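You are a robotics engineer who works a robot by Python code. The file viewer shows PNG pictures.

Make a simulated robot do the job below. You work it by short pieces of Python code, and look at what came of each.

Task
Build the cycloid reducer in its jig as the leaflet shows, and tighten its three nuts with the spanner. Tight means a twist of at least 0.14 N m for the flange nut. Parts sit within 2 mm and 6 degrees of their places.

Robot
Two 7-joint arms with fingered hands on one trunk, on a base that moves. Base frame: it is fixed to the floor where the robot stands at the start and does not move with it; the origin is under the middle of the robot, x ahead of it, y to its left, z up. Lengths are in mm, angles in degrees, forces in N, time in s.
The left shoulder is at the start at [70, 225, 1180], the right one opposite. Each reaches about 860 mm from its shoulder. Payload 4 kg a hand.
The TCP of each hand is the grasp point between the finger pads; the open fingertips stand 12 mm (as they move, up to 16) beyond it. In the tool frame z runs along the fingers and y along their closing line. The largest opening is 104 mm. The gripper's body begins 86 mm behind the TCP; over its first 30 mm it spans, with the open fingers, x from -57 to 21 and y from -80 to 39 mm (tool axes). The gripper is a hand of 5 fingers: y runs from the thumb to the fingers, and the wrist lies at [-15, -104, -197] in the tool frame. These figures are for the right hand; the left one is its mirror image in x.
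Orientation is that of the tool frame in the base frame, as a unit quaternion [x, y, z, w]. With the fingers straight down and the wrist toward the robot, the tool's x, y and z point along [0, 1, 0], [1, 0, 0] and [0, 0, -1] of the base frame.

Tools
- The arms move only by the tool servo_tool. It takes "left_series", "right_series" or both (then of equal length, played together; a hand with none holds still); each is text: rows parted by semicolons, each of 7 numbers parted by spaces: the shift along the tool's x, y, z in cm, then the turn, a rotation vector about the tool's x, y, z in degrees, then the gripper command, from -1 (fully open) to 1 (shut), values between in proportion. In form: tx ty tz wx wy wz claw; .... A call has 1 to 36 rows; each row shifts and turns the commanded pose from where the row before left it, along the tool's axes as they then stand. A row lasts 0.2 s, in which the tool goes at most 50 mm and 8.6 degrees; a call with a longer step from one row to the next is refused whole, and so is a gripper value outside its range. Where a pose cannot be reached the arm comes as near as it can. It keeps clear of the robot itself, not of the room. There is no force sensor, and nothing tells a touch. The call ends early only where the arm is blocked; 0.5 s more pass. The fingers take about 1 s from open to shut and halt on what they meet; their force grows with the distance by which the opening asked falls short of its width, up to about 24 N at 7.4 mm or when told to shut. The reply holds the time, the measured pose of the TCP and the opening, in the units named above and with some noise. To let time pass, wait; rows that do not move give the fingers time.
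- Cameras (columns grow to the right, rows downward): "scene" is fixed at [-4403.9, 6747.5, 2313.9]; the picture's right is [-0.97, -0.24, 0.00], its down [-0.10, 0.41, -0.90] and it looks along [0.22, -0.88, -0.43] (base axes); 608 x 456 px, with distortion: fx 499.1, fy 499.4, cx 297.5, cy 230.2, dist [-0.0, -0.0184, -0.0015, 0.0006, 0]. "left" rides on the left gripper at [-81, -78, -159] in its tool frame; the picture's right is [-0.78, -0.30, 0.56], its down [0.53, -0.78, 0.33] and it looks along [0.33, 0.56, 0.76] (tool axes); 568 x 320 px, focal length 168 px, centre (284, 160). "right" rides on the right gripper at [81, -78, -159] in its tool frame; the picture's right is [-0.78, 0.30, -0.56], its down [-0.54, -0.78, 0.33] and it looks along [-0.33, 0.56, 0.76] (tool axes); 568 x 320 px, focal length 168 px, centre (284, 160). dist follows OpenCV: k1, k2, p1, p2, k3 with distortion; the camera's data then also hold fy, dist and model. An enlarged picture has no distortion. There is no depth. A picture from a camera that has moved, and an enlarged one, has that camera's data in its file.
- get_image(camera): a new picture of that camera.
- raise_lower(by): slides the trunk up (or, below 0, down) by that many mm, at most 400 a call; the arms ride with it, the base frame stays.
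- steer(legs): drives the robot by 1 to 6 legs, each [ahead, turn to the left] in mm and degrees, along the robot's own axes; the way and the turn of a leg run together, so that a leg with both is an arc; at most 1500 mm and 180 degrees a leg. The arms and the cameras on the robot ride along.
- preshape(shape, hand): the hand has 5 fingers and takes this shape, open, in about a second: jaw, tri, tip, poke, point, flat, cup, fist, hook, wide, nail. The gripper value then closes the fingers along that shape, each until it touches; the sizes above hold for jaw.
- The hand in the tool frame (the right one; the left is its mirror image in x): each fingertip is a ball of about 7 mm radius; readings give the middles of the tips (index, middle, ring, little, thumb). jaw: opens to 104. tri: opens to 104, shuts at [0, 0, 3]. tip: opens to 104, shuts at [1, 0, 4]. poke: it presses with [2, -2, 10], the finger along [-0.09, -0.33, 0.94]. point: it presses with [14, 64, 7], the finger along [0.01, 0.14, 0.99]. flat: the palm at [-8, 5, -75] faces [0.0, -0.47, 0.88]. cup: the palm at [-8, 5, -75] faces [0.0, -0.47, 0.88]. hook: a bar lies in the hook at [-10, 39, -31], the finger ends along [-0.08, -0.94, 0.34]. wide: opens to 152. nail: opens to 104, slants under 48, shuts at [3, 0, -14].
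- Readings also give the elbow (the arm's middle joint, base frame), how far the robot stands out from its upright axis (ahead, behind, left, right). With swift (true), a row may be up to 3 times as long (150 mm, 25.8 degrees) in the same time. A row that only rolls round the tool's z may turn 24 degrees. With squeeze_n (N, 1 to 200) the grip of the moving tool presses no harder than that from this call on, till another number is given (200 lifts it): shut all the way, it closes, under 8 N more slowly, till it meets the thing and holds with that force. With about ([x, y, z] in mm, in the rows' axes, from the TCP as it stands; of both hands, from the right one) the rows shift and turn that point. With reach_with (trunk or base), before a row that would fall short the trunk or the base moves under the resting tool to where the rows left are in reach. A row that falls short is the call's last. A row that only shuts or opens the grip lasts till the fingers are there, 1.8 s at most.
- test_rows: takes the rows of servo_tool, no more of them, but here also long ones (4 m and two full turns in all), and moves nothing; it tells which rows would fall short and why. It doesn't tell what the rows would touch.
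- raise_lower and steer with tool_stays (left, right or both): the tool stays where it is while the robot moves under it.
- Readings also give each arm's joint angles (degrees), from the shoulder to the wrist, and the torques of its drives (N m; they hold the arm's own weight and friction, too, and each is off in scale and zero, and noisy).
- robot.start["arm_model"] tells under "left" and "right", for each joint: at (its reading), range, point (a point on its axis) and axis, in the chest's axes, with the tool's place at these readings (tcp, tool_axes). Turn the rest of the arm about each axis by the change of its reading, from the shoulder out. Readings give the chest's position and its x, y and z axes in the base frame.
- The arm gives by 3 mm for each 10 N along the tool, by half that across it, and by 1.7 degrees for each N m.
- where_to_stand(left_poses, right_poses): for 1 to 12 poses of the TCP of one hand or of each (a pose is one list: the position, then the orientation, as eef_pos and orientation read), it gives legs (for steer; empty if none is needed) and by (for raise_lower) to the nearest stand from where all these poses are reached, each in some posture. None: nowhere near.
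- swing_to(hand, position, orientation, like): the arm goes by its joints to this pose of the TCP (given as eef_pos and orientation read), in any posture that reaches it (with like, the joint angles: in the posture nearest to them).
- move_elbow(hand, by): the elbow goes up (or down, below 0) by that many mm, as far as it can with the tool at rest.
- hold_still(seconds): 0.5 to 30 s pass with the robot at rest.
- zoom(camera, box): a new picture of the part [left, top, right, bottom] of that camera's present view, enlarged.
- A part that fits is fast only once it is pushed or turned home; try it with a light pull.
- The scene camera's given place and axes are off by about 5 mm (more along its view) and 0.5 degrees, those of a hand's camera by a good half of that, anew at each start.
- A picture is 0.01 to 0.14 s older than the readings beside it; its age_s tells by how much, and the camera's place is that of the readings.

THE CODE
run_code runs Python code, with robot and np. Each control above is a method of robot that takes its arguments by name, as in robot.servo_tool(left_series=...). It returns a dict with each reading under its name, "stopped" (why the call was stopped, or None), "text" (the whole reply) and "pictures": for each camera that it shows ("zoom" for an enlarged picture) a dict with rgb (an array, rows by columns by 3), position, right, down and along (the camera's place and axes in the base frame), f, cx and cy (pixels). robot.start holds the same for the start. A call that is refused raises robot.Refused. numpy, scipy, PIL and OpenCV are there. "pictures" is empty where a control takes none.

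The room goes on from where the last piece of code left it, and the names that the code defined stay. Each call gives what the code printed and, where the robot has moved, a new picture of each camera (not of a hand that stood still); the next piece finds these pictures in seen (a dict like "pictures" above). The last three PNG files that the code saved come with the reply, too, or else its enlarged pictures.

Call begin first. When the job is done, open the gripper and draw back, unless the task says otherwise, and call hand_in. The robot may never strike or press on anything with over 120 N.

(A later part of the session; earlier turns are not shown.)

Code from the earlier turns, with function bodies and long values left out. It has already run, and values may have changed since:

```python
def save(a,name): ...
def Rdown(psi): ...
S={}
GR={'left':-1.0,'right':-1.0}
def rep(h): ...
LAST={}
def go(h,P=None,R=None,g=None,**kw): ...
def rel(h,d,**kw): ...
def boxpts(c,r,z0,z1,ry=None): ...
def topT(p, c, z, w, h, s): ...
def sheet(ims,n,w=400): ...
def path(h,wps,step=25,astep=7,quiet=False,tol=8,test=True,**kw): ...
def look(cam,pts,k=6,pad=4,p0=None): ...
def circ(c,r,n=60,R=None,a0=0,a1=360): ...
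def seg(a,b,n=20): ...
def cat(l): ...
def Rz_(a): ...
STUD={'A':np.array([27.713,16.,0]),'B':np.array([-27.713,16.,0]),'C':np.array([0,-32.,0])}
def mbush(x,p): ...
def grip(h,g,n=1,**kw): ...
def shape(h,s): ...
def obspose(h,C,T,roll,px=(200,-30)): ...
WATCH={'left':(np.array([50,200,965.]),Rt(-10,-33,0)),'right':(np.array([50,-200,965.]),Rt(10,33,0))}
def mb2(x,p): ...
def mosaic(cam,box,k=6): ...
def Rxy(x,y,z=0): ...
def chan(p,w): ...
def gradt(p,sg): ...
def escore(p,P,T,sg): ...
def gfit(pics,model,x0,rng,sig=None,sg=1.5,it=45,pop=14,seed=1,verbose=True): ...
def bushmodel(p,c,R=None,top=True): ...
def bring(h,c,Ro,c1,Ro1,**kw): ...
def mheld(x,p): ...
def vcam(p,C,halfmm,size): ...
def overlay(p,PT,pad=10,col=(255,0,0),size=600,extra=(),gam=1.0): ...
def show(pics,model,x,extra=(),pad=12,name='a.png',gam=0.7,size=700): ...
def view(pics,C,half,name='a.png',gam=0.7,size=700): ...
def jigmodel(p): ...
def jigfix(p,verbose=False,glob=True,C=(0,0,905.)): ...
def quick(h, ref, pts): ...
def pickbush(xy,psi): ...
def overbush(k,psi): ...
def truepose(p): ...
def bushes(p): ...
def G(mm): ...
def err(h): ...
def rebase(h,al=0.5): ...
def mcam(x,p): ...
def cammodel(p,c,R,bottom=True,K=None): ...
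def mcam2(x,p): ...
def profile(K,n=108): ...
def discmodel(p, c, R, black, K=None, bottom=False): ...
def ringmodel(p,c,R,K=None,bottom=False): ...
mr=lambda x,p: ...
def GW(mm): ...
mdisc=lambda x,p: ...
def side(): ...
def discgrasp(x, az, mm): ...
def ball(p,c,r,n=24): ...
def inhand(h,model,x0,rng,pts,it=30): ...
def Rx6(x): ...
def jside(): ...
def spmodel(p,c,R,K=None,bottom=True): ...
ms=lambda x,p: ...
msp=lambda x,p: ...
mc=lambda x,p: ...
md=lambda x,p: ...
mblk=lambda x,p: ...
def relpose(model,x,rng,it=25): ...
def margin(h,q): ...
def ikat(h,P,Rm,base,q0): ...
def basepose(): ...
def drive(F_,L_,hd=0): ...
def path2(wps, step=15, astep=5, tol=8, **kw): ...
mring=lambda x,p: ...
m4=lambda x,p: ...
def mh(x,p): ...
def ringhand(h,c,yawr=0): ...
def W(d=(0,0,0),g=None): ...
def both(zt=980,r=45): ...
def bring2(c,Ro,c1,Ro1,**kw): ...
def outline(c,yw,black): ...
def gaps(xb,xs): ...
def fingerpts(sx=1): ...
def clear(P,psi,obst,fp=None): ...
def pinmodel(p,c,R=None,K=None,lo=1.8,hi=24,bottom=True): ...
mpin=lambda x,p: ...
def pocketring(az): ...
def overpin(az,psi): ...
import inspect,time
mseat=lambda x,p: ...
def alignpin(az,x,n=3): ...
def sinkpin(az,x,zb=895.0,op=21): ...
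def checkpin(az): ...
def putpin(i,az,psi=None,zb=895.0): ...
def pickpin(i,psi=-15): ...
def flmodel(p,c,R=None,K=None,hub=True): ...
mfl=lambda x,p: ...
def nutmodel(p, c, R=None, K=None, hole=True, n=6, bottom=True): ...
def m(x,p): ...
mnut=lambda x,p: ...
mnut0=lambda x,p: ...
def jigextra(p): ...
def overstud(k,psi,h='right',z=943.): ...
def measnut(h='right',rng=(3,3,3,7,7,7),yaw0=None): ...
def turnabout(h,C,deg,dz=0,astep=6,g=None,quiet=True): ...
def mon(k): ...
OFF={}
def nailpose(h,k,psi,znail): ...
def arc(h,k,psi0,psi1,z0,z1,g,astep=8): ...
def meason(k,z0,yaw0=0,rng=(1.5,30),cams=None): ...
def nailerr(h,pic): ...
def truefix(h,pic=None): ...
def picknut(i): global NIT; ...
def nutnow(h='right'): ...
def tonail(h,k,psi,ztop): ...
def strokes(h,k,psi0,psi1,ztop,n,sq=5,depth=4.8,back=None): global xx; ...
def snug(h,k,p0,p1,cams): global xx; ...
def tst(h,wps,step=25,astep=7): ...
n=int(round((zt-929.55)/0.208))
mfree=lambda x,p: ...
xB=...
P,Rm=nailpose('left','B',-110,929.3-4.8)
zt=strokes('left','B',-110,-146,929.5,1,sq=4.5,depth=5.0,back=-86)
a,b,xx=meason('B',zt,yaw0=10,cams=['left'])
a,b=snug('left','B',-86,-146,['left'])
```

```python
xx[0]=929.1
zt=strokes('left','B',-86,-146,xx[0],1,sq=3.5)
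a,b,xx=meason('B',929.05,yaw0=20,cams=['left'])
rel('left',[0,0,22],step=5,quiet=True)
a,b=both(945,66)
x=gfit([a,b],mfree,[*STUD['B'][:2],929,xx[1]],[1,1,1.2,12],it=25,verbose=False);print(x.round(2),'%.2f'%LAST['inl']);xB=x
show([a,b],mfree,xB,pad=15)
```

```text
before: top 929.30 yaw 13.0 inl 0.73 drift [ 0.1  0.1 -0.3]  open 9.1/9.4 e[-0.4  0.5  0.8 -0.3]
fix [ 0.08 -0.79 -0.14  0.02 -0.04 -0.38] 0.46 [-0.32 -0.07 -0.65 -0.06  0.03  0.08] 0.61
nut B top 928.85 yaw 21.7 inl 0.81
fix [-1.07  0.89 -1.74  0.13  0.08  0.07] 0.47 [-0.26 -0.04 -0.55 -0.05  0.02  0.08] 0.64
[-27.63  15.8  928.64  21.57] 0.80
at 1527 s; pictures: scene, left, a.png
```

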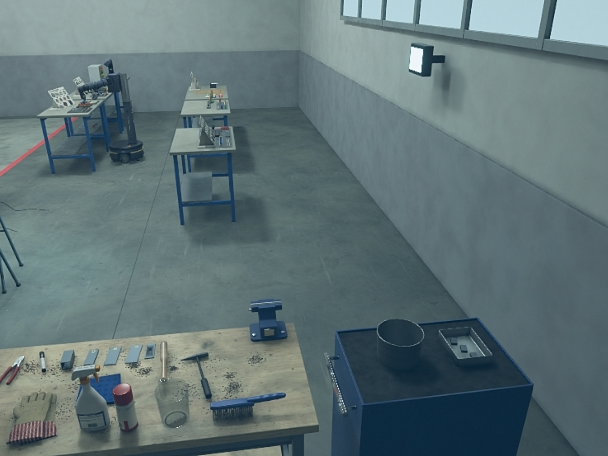

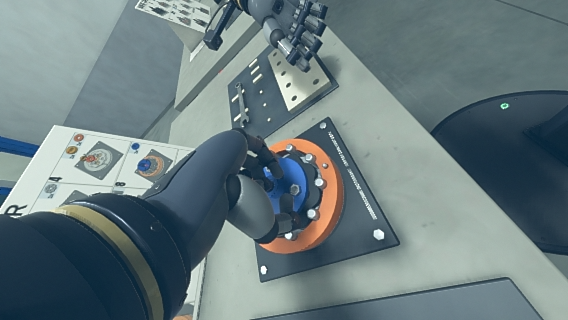

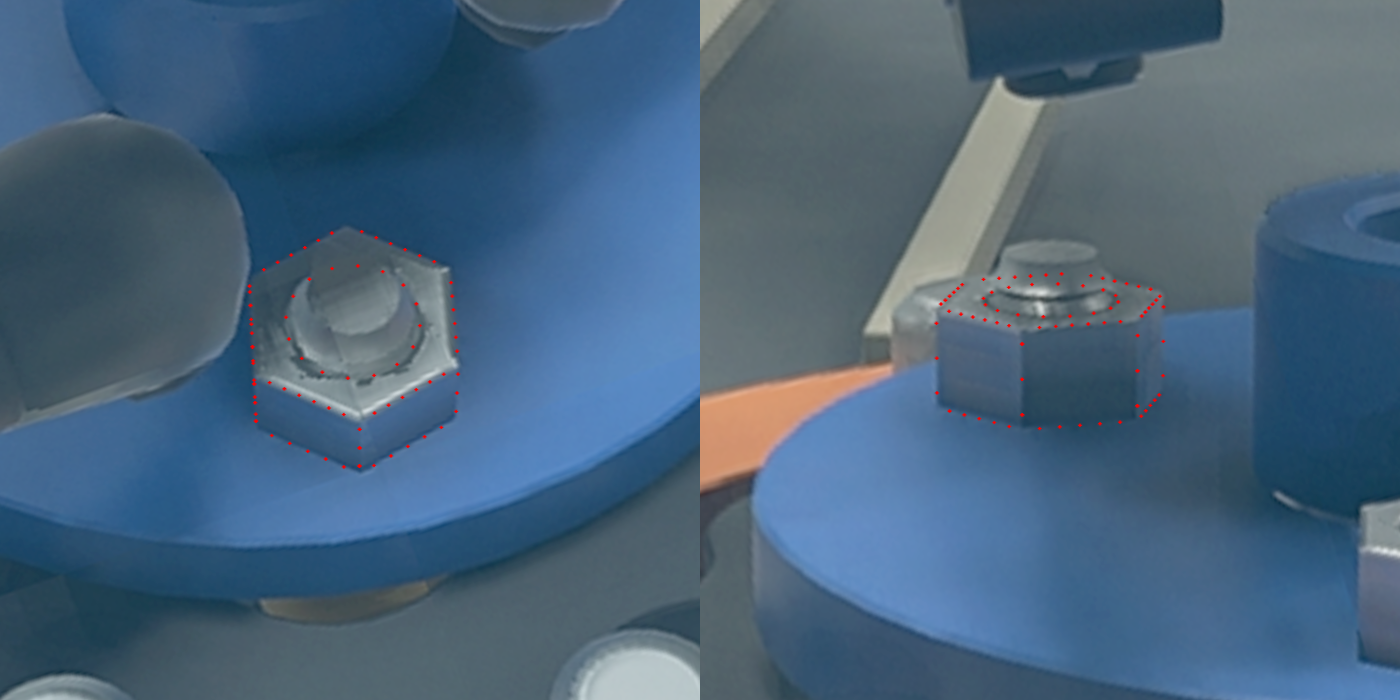

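```python
NUTB=np.array([xB[2],xB[3]])
path('left',[([-25,16,985],Rdown(-70),G(22)),([20,264.7,1010],Rdown(-60),G(22))],quiet=True)
shape('left','fist')
Pw,Rw=WATCH['right']
path('right',[(Pw+[0,-90,60],Rw,GR['right'])],quiet=True)
shape('right','jaw')
path('right',[([-20,-300,1000],Rdown(-90),G(40)),([0,-370,950],Rdown(-90),G(40))])
Pw,Rw=WATCH['left']
path('left',[(Pw+[0,90,60],Rw,GR['left']),(Pw+[0,15,0],Rw,GR['left'])])
rebase('right')
b1=look('right',boxpts([74.5,-230],30,865,885)+boxpts([74.5,-370],25,865,885))
print(b1['position'])
a1=jigfix(look('left',boxpts([0,0],93,874,876)+boxpts([0,0],60,900,940)+boxpts([74.5,-230],30,865,885)+boxpts([74.5,-370],25,865,885)))
view([a1,b1],[74.5,-295,875],100,size=900)
```

```text
right P [   0.5 -369.9  948.8] yaw -89.8 err [ 0.5  0.1 -1.2] [ 0.2 -0.   0.2] open 39.5 q [96, 49, -116, 98, -113, 96, -39]
left P [-123.   133.   966.6] yaw -179.1 err [ 0.4  1.  -0.5] [-0.2 -0.2 -0.1] open 0.0 q [80, 63, -111, 103, 146, -56, 96]
[  82.84 -292.22 1108.86]
at 1544 s; pictures: scene, right, left, a.png
```

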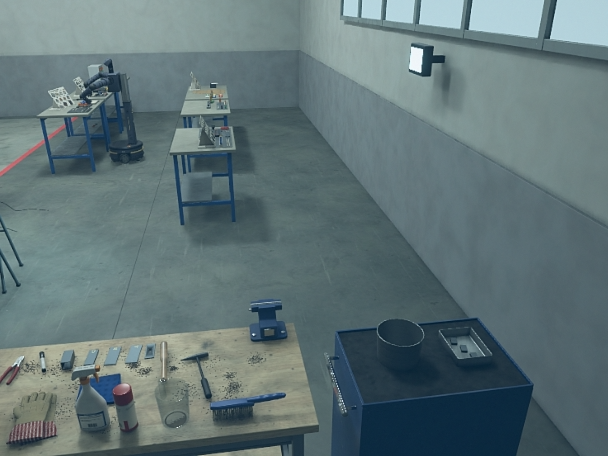

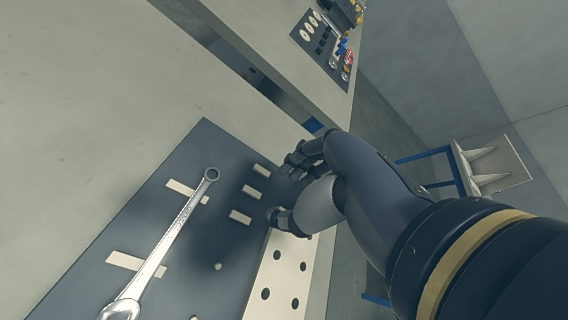

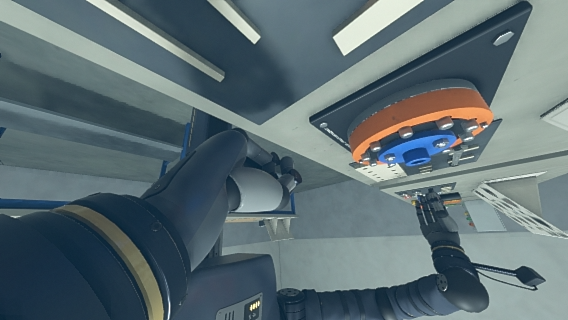

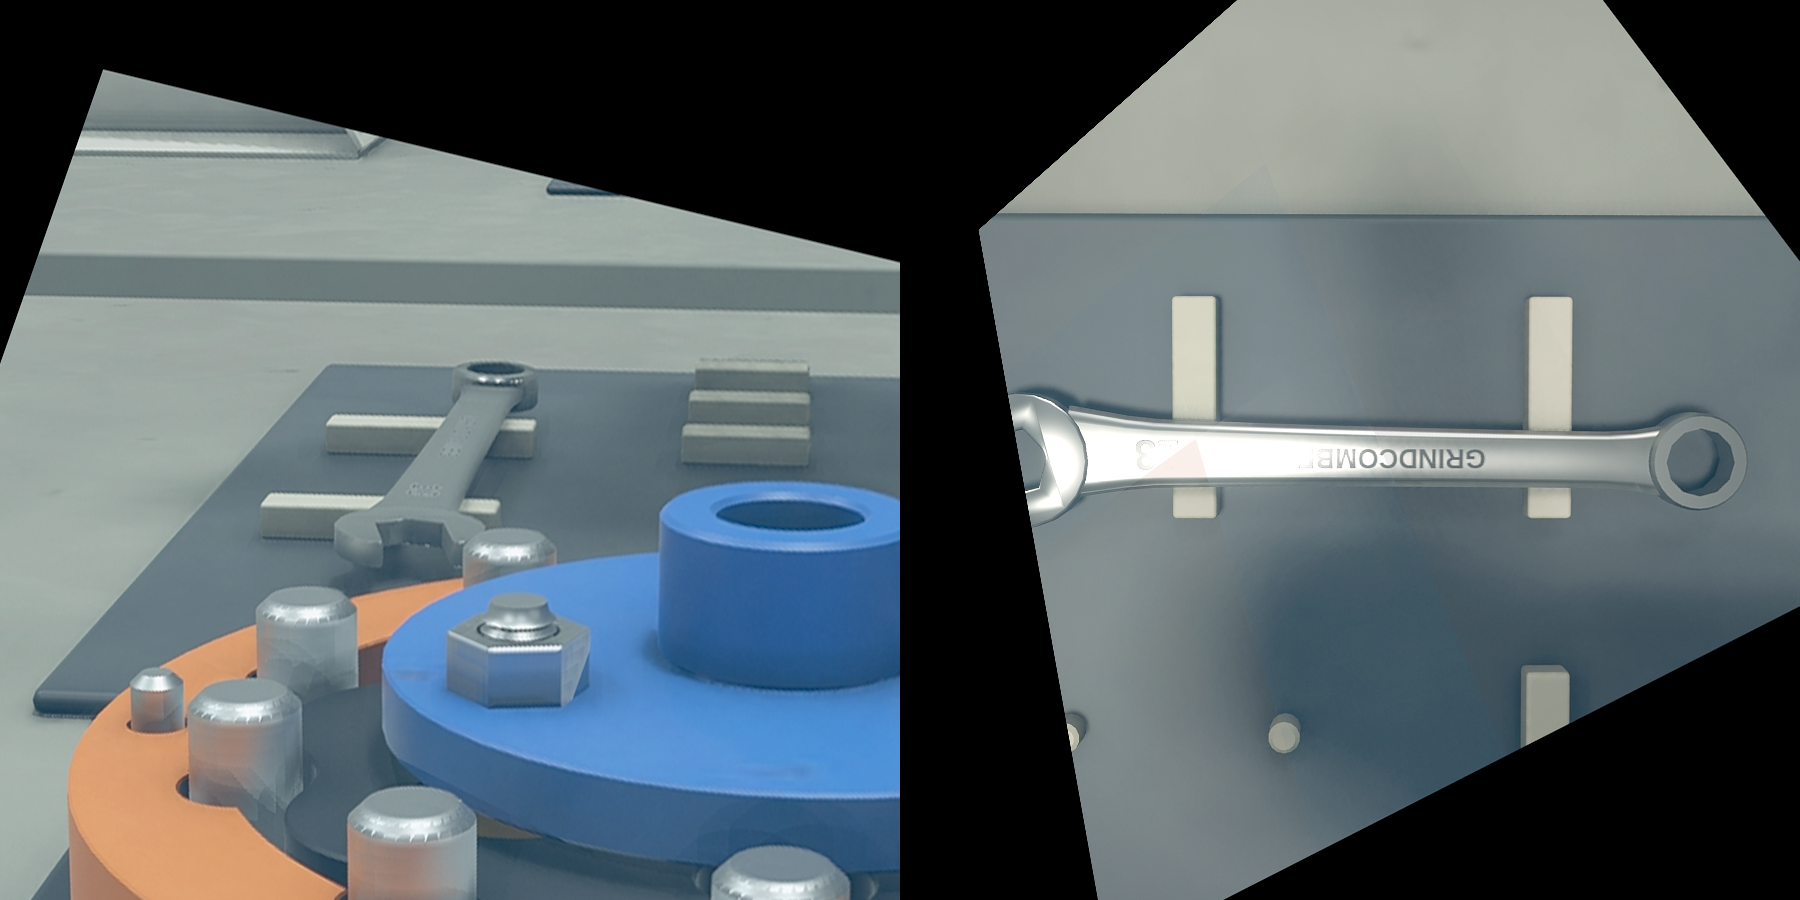

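```python
go('right',[-5,-310,925],-90,step=15);rebase('right')
b2=look('right',boxpts([74.5,-225],30,865,885)+boxpts([74.5,-370],25,865,885));print(b2['position'])
im=topT(b2,[74.5,-295],877,200,60,9)
im2=np.hstack([topT(b2,[74.5,-222],877,45,45,20),topT(b1,[74.5,-372],879,45,45,20)])
save(np.vstack([im,im2[:,:im.shape[1]]]),'a.png')
go('right',[-10,-295,950],-25,step=15);rebase('right')
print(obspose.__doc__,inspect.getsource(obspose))
```

```text
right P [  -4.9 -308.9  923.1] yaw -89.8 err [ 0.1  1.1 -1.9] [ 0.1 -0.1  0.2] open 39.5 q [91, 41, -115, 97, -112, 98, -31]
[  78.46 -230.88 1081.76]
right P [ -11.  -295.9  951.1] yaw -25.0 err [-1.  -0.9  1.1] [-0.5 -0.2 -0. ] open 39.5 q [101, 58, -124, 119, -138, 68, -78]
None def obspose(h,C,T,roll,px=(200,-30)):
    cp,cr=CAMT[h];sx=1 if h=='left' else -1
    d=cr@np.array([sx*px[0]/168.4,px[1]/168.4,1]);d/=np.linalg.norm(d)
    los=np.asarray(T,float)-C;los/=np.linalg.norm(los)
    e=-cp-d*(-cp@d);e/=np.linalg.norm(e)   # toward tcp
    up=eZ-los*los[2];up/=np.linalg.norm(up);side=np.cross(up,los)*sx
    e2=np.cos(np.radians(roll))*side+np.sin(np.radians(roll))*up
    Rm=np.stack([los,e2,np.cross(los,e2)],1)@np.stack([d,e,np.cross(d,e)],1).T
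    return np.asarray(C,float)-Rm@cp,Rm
at 1548 s; pictures: scene, right, a.png
```

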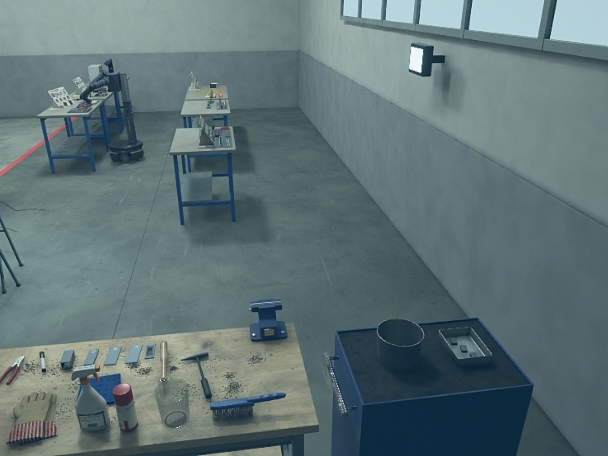

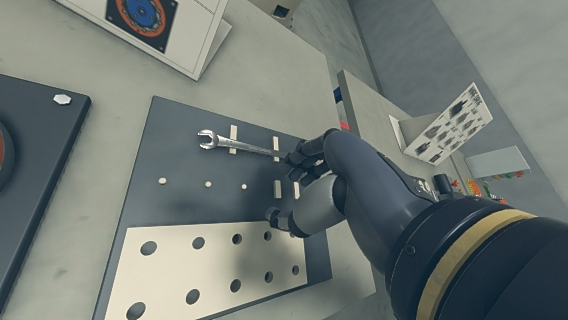

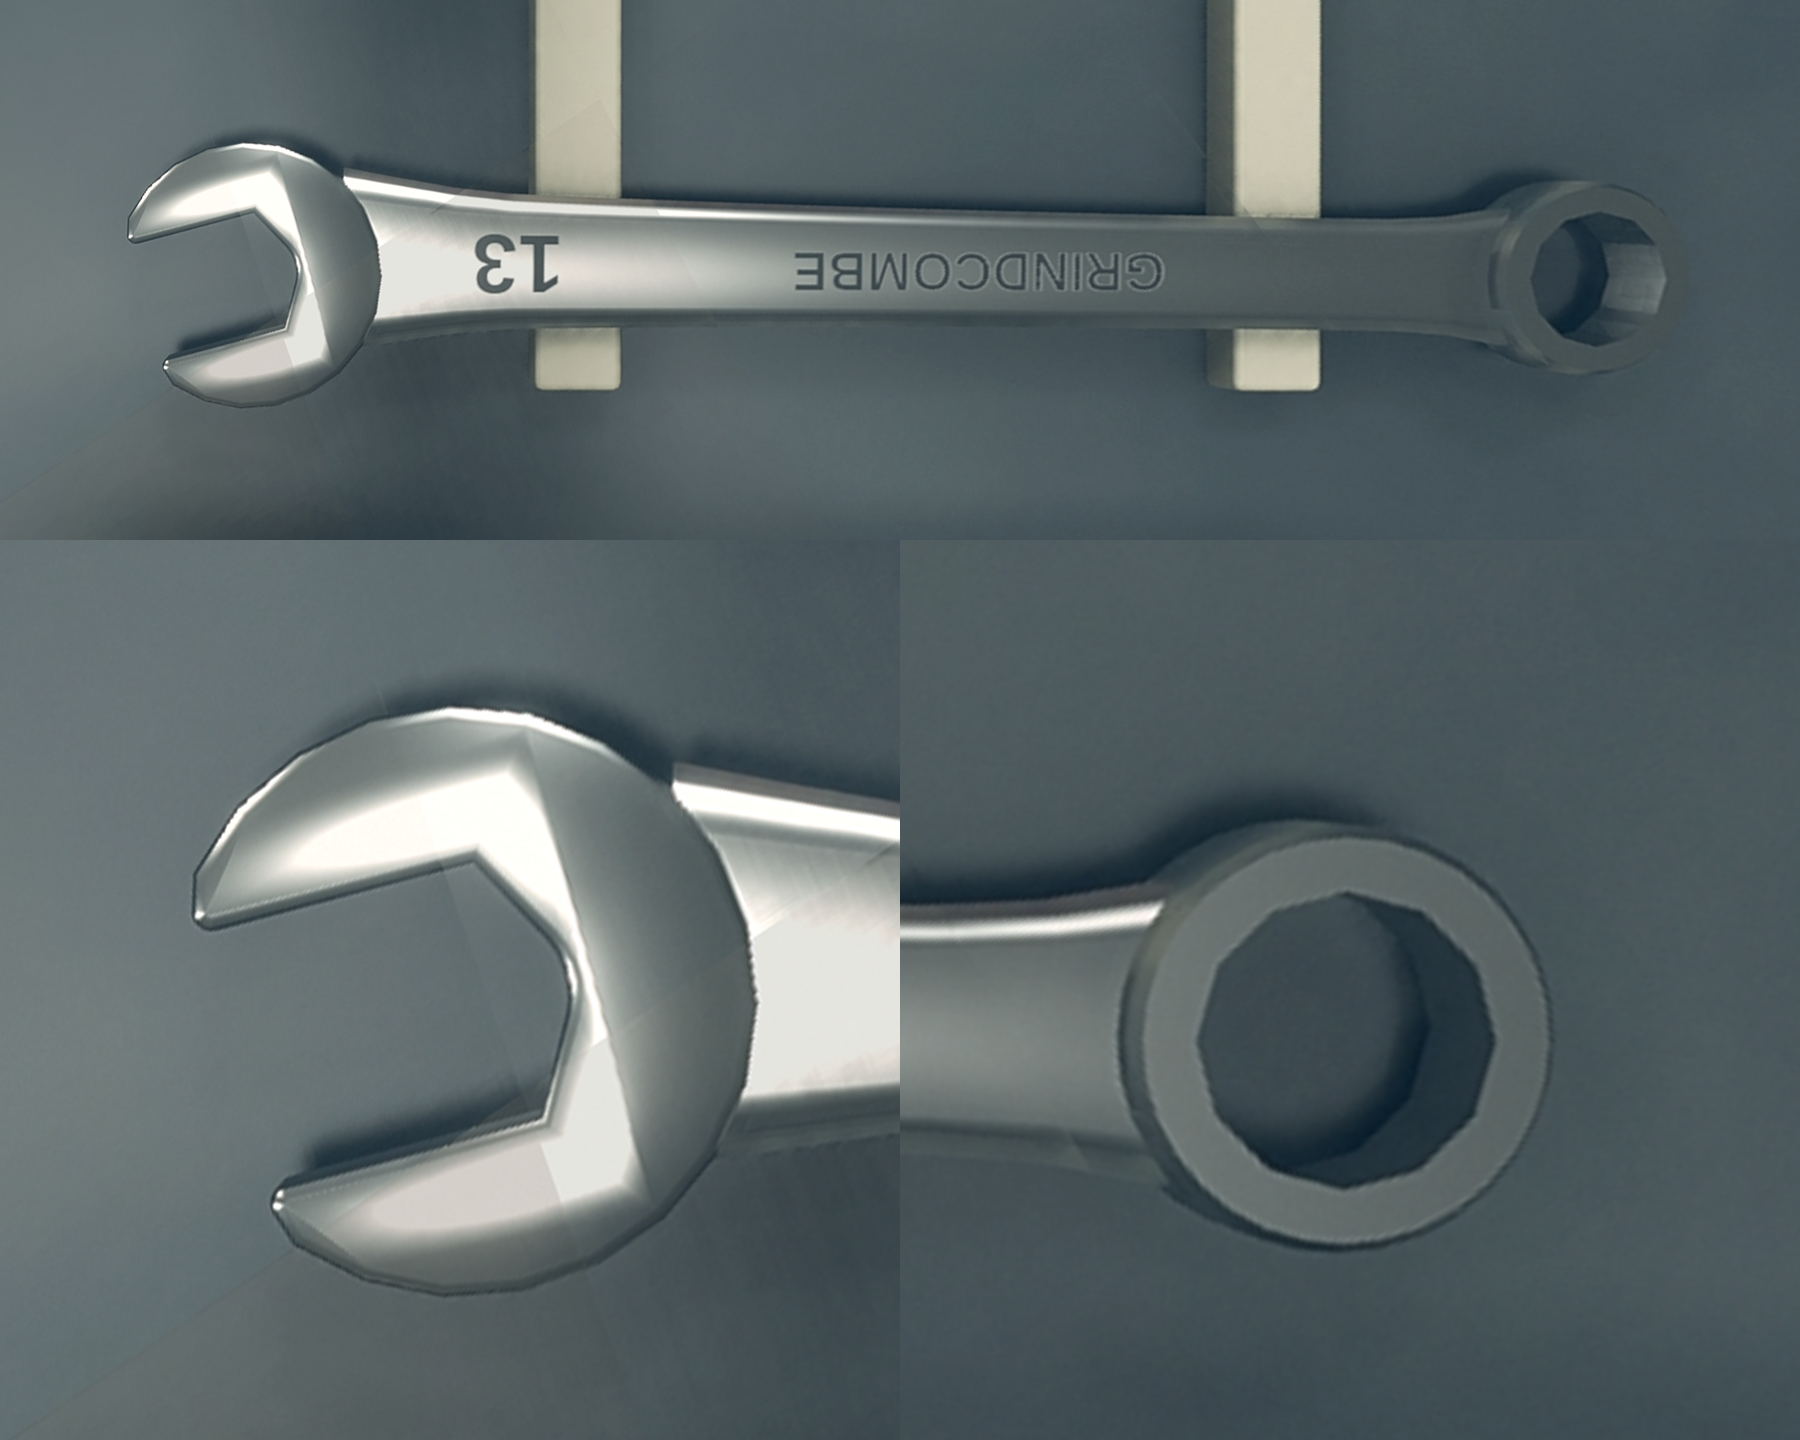

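```python
b3=look('right',boxpts([74.5,-225],30,865,885)+boxpts([74.5,-300],25,865,885))
def px2(u,v): return np.array([74.5-(v-990)/20,-222-(u-450)/20])
def px1(u,v): return np.array([74.5-(v-270)/9,-295-(u-900)/9])
c1,c2=px2(473,860),px2(541,1113);t1,t2=px2(208,929),px2(285,1177)
dj=(t1-c1)/np.linalg.norm(t1-c1)+(t2-c2)/np.linalg.norm(t2-c2);dj/=np.linalg.norm(dj);nj=np.array([-dj[1],dj[0]])
O=(c1+c2)/2+4.8*dj;print('O',O,'az',np.degrees(np.arctan2(dj[1],dj[0])))
loc=lambda q:np.array([(q-O)@dj,(q-O)@nj])
outer1=[(193,915),(195,872),(240,806),(305,755),(380,720),(455,706),(530,714),(605,741),(672,787),(722,850),(748,920),(758,1000)]
outer2=[(273,1203),(297,1245),(365,1281),(440,1295),(520,1290),(590,1268),(660,1222),(715,1160),(746,1090),(758,1000)]
H1=np.array([loc(px2(*q)) for q in outer1]);H2=np.array([loc(px2(*q)) for q in outer2])
print(H1.round(1).tolist(),H2.round(1).tolist(),[loc(q).round(2).tolist() for q in(t1,c1,px2(570,975),c2,t2)])
print([loc(px1(*q)).round(1).tolist() for q in[(360,172),(530,196),(800,208),(1200,216),(1400,217),(370,343),(530,327),(800,325),(1200,328),(1400,331)]],loc(np.array([74.5-(1040-990)/20,-372-(1346-1350)/20])))
view([a1,b3],[74.5,-228,875],28,size=900)
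```

```text
O [  73.49 -220.2 ] az 104.3153549084628
[[9.5, -7.3], [8.9, -9.4], [5.9, -12.0], [2.1, -13.7], [-1.9, -14.5], [-5.7, -14.2], [-9.3, -12.9], [-12.6, -10.7], [-15.3, -7.6], [-16.9, -4.0], [-17.3, -0.2], [-16.8, 3.8]] [[9.2, 7.6], [8.6, 9.9], [5.7, 12.5], [2.3, 14.1], [-1.7, 14.9], [-5.3, 14.7], [-9.3, 13.3], [-12.7, 11.0], [-15.1, 8.0], [-16.8, 3.8]] [[8.97, -6.48], [-4.72, -6.55], [-7.99, 0.22], [-4.88, 6.55], [8.31, 6.48]]
[[-17.3, -7.9], [-34.9, -0.6], [-63.7, 8.1], [-106.5, 19.9], [-128.0, 25.5], [-13.7, 10.8], [-31.3, 13.5], [-60.5, 20.7], [-103.4, 32.0], [-124.9, 37.8]] [-146.53   38.93]
at 1548 s; pictures: a.png
```

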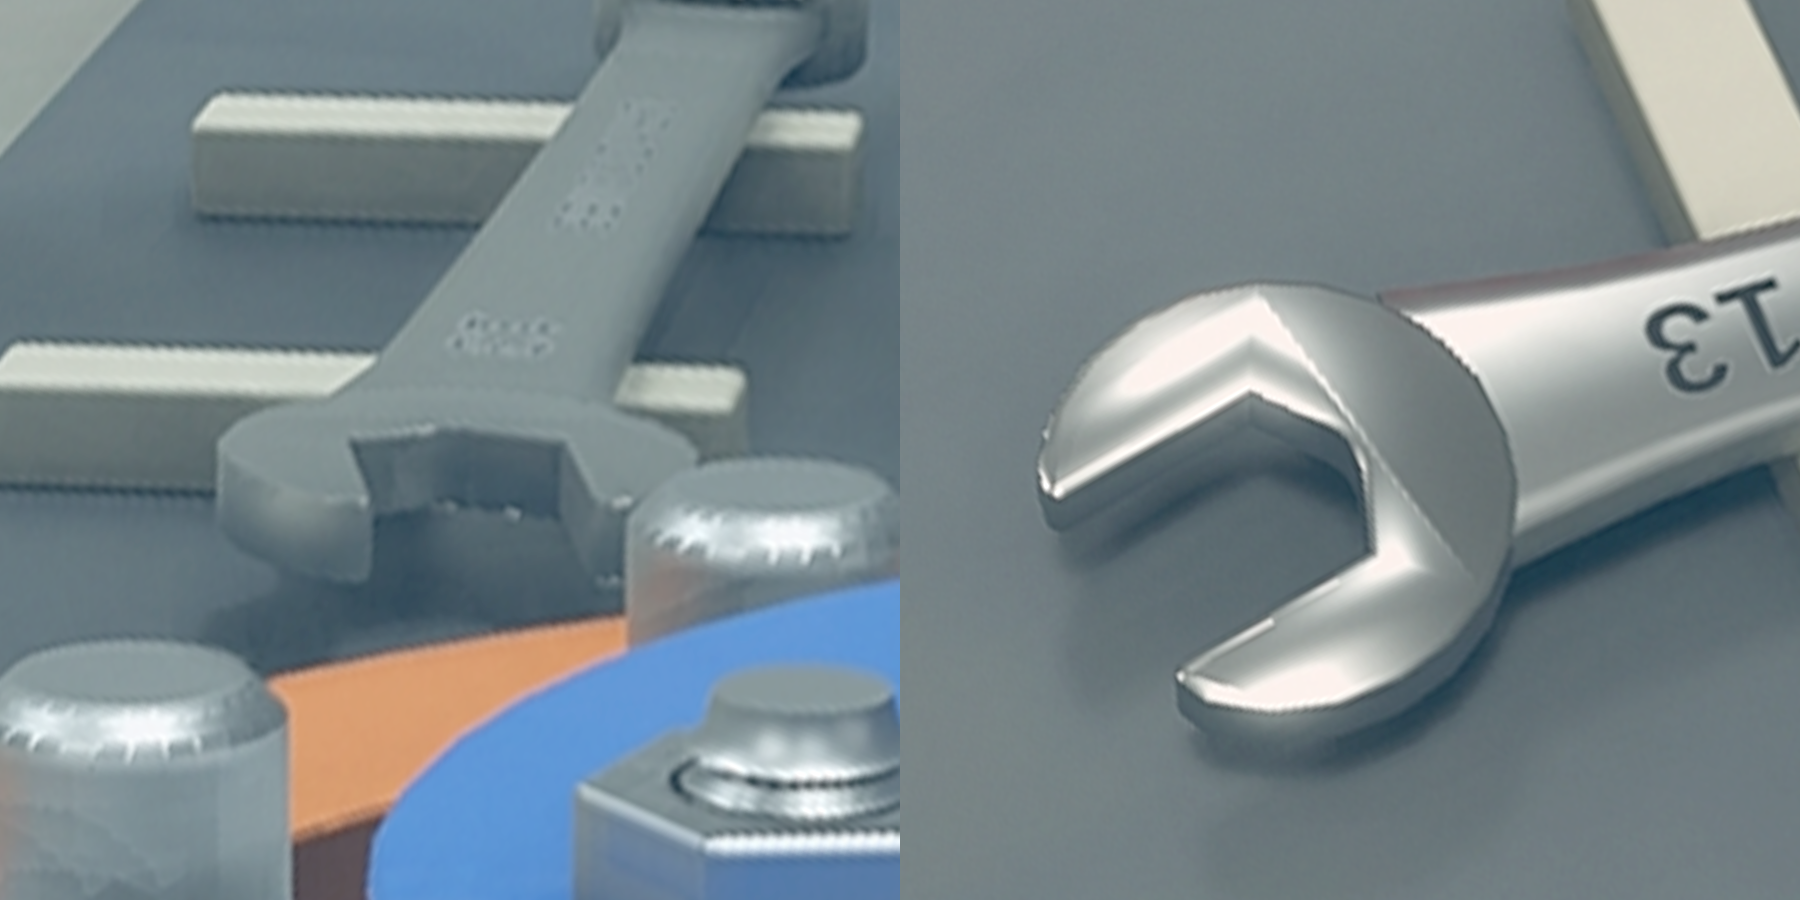

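```python
SPN=dict(th=2.65,gap=6.58)
def spanloop(K):
    g=K['gap']
    h1=[(9.3,-7.3),(8.8,-9.5),(5.8,-12.2),(2.2,-13.9),(-1.8,-14.6),(-5.5,-14.4),(-9.3,-13.1),(-12.6,-10.8),(-15.1,-7.8)]
    h2=[(x_,-y_) for x_,y_ in h1[:7]]
    segs=[]
    for u,v in zip(h1[:-1],h1[1:]):segs.append((v,u,2))
    for u,v in zip(h2[:-1],h2[1:]):segs.append((u,v,2))
    segs+=[((8.6,-g),(-4.8,-g),9),((-4.8,-g),(-7.9,-1.0),4),((-7.9,1.0),(-4.8,g),4),((-4.8,g),(8.6,g),9)]
    P=[];T=[]
    for u,v,n in segs:
        p_,t_=seg([*u,0],[*v,0],n);P.append(p_);T.append(t_)
    P=np.vstack(P);T=np.vstack(T);N=np.stack([T[:,1],-T[:,0],0*T[:,0]],1);return P,T,N
SH=[np.array(q) for q in([[-34.9,-0.6],[-63.7,8.1],[-106.5,19.9],[-128,25.5]],[[-31.3,13.3],[-60.5,20.4],[-103.4,31.6],[-124.9,37.3]])]
def spanmodel(p,c,R,K=None,shaft=True,ring=True):
    K=SPN if K is None else K;c=np.asarray(c,float);P,T,N=spanloop(K);ax=R[:,2]
    Pw=c+P@R.T;Tw=T@R.T;Nw=N@R.T;V=p['position']-Pw;V/=np.linalg.norm(V,axis=1)[:,None]
    vis=(Nw*V).sum(1)>0.1
    l=[(Pw+ax*K['th'],Tw),(Pw+np.where(vis[:,None],-1,1)*ax*K['th'],Tw)]
    if shaft:
        for s,q in zip((1,-1),SH):
            for u,v in zip(q[:-1],q[1:]):
                p_,t_=seg([*u,0],[*v,0],8);n_=s*np.stack([-t_[:,1],t_[:,0],0*t_[:,0]],1)
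                pw=c+(p_-1.8*n_)@R.T;tw=t_@R.T;w=np.cross(tw,p['position']-pw);w/=np.linalg.norm(w,axis=1)[:,None]
                w*=np.sign((w*(n_@R.T)).sum(1))[:,None];l.append((pw+1.9*w,tw))
    if ring:l+=[circ(c+R@[-146.7,38.9,4.0],10.25,20,R),circ(c+R@[-146.7,38.9,4.0],7.3,12,R)]
    return cat(l)
mspan=lambda x,p:spanmodel(p,x[:3],Rxy(x[3],x[4],0)@Rz_(x[5]))
P_,T_,N_=spanloop(SPN);print(N_[[0,20,30,38,50]].round(1))
XS={}
for nm,q in(('b2',b2),('b3',b3),('a1',a1)):
    m=lambda x,p:spanmodel(p,[x[0],x[1],874.3],Rz_(x[2]))
    XS[nm]=gfit([q],m,[*O,104.3],[4,6,2],it=25)
save(sheet([overlay(q,spanmodel(q,[*XS[nm][:2],874.3],Rz_(XS[nm][2])),pad=3,size=900,gam=.7) for nm,q in(('b2',b2),('b3',b3))]+[overlay(q,spanmodel(q,[*XS[nm][:2],874.3],Rz_(XS[nm][2]),shaft=False,ring=False),pad=6,size=900,gam=.7) for nm,q in(('a1',a1),('b3',b3))],2,900),'a.png')
```

```text
[[ 1.  -0.2  0. ]
 [ 0.4  0.9 -0. ]
 [ 0.   1.  -0. ]
 [ 0.9  0.5 -0. ]
 [ 0.  -1.   0. ]]
global [  73.4  -220.16  104.91] score 0.68
fit [  73.24 -220.11  104.92] inl 123/188 med 0.51
global [  71.36 -220.29  104.63] score 0.56
fit [  71.56 -220.    104.33] inl 90/188 med 0.61
global [  72.62 -219.38  104.46] score 0.55
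fit [  72.58 -219.45  104.74] inl 123/188 med 0.62
at 1548 s; pictures: a.png
```

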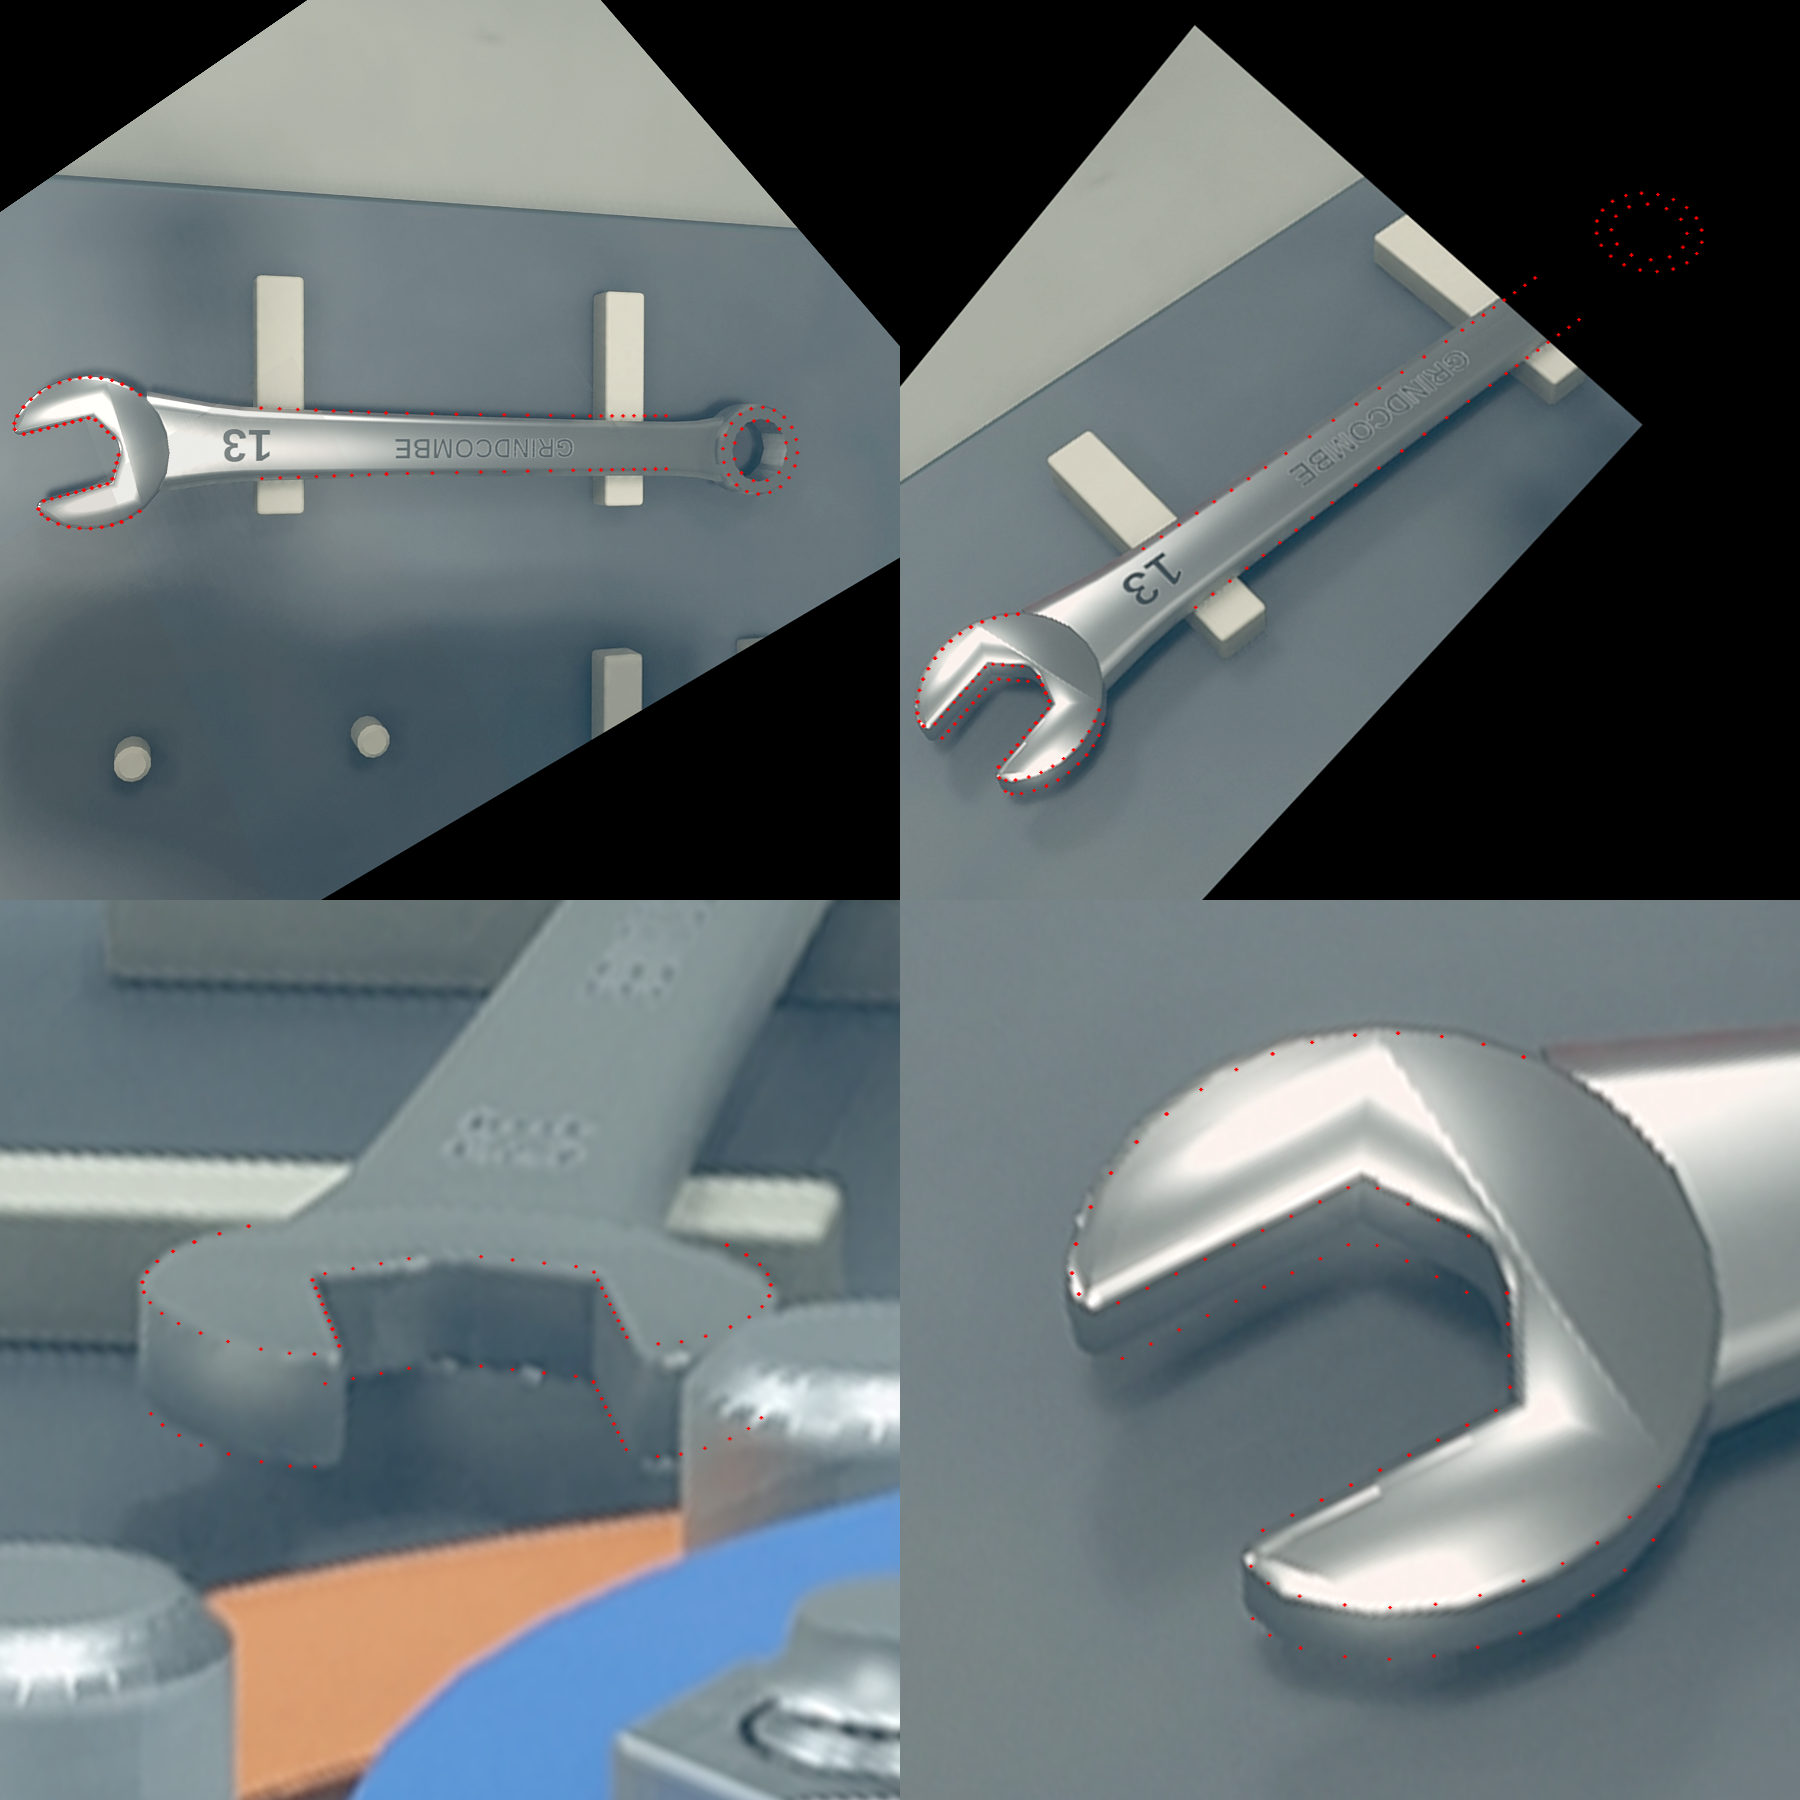

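```python
R2=Rz_(-0.65)[:2,:2];SH=[q@R2.T for q in SH]
RINGC=np.array([-151.2*np.cos(np.radians(15)),151.2*np.sin(np.radians(15)),4.0])
def spanmodel(p,c,R,K=None,shaft=True,ring=True):
    K=SPN if K is None else K;c=np.asarray(c,float);P,T,N=spanloop(K);ax=R[:,2]
    Pw=c+P@R.T;Tw=T@R.T;Nw=N@R.T;V=p['position']-Pw;V/=np.linalg.norm(V,axis=1)[:,None]
    vis=(Nw*V).sum(1)>0.1
    l=[(Pw+ax*K['th'],Tw),(Pw+np.where(vis[:,None],-1,1)*ax*K['th'],Tw)]
    if shaft:
        for s,q in zip((1,-1),SH):
            for u,v in zip(q[:-1],q[1:]):
                p_,t_=seg([*u,0],[*v,0],8);n_=s*np.stack([-t_[:,1],t_[:,0],0*t_[:,0]],1)
                pw=c+(p_-1.8*n_)@R.T;tw=t_@R.T;w=np.cross(tw,p['position']-pw);w/=np.linalg.norm(w,axis=1)[:,None]
                w*=np.sign((w*(n_@R.T)).sum(1))[:,None];l.append((pw+1.9*w,tw))
    if ring:l+=[circ(c+R@RINGC,10.25,20,R),circ(c+R@RINGC,7.3,12,R)]
    return cat(l)
SPAN0=np.array([73.3,-220.1,874.3,105.0])
shape('right','tri')
path('right',[([73.5,-312,950],Rdown(0),G(30)),([73.5,-312,900],Rdown(0),G(30))],step=15)
msp0=lambda x,p:spanmodel(p,[x[0],x[1],874.3],Rz_(x[2]),ring=False)
for i in range(2):
    rebase('right');b=look('right',boxpts([74.5,-225],30,865,885)+boxpts([74.5,-320],25,865,900))
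    x=gfit([b],msp0,[73.3,-220.1,105],[4,4,2],it=25);Pt,Rt_=truepose(b)
    gp=np.array([x[0],x[1],874.3])+Rz_(x[2]+165)@[92,0,0]
    d=gp+[0,0,3.3 if i==0 else 3.0]-Pt;print(gp,d,np.array(S['right_fingertips'])[[0,1,4]].tolist())
    rel('right',d,step=4,quiet=True)
b=look('right',boxpts([74.5,-225],30,865,885)+boxpts([74.5,-320],30,865,900));a=look('left',boxpts([74.5,-225],30,865,885)+boxpts([74.5,-320],40,865,910))
rep('right');view([a,b],gp,30,size=800)
```

```text
right P [  74.5 -312.1  898.2] yaw -0.5 err [ 1.  -0.1 -1.8] [-0.1  0.1 -0.5] open 31.0 q [91, 54, -122, 95, -133, 37, -111]
global [  72.14 -219.63  105.15] score 0.66
fit [  72.28 -219.52  104.78] inl 73/156 med 0.71
[  71.93 -311.52  874.3 ] [ -1.97  -0.15 -22.4 ] [[7.0, 22.0, 3.1], [-8.4, 22.1, 4.2], [0.0, -23.7, 2.6]]
global [  71.79 -220.57  104.97] score 0.64
fit [  71.59 -220.6   105.02] inl 75/156 med 0.57
[  71.62 -312.6   874.3 ] [-0.24 -1.11  0.74] [[7.0, 22.0, 3.1], [-8.4, 22.1, 4.2], [0.0, -23.7, 2.6]]
right P [  72.4 -313.6  878.8] yaw -0.5 err [ 0.8 -0.8  1. ] [-0.1 -0.1 -0.2] open 31.0 q [88, 53, -121, 93, -136, 36, -108]
at 1554 s; pictures: scene, right, a.png
```

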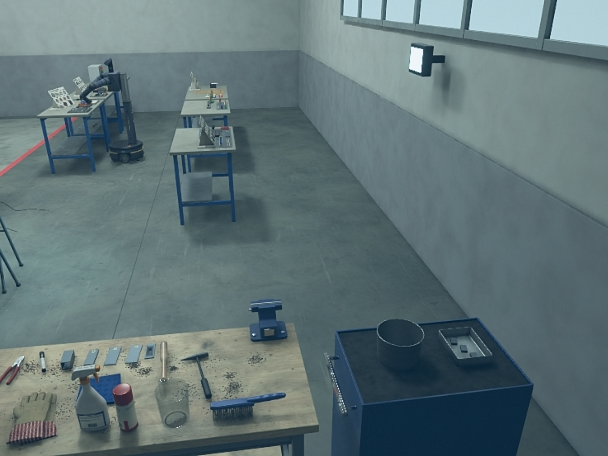

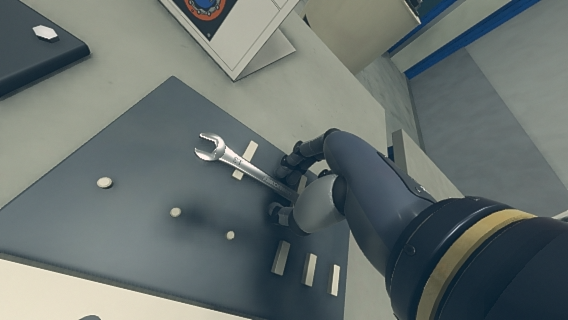

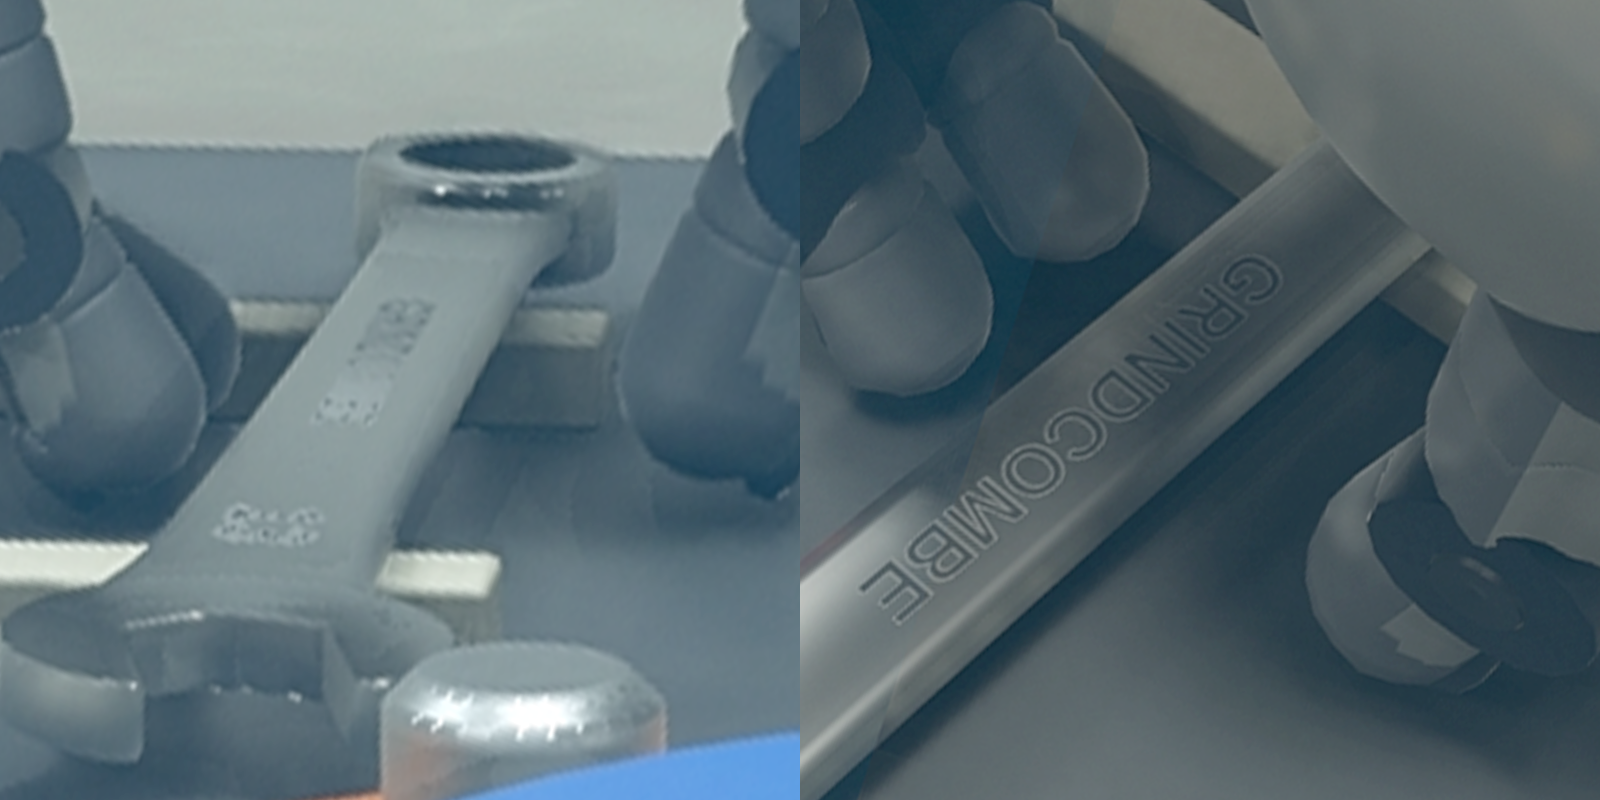

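```python
rel('right',[0.3,0,-1.0],quiet=True)
for mm in(23,18,14):grip('right',G(mm))
grip('right',1,2,squeeze_n=14)
print(np.array(S['right_fingertips'])[[0,1,4]].tolist())
rel('right',[0,0,10],step=3)
b=look('right',boxpts([74.5,-225],30,865,895)+boxpts([74.5,-320],30,865,910));a=look('left',boxpts([74.5,-225],30,865,895)+boxpts([74.5,-320],40,865,920))
msp=lambda x,p:spanmodel(p,x[:3],Rxy(x[3],x[4],0)@Rz_(x[5]),ring=False)
x=gfit([b],msp,[72,-220.3,884,0,0,105],[5,5,8,6,10,4],it=60);Pt,Rt_=truepose(b);print('jaw in tool',Rt_.T@(x[:3]-Pt))
view([a,b],[73,-270,884],70,size=800)
```

```text
[[9.4, 13.0, 3.3], [-8.4, 13.3, 3.4], [0.0, -10.9, 1.7]]
right P [  73.2 -314.3  887.2] yaw -0.5 err [ 1.3 -1.5  0.4] [-0.2  0.  -0.2] open 13.6 q [89, 54, -121, 94, -135, 37, -109]
global [  73.71 -220.99  876.02   -1.08   -3.1   105.91] score 0.66
fit [  74.21 -220.89  874.57   -1.61   -6.25  105.68] inl 97/156 med 0.24
jaw in tool [92.77  0.95 12.81]
at 1559 s; pictures: scene, right, a.png
```

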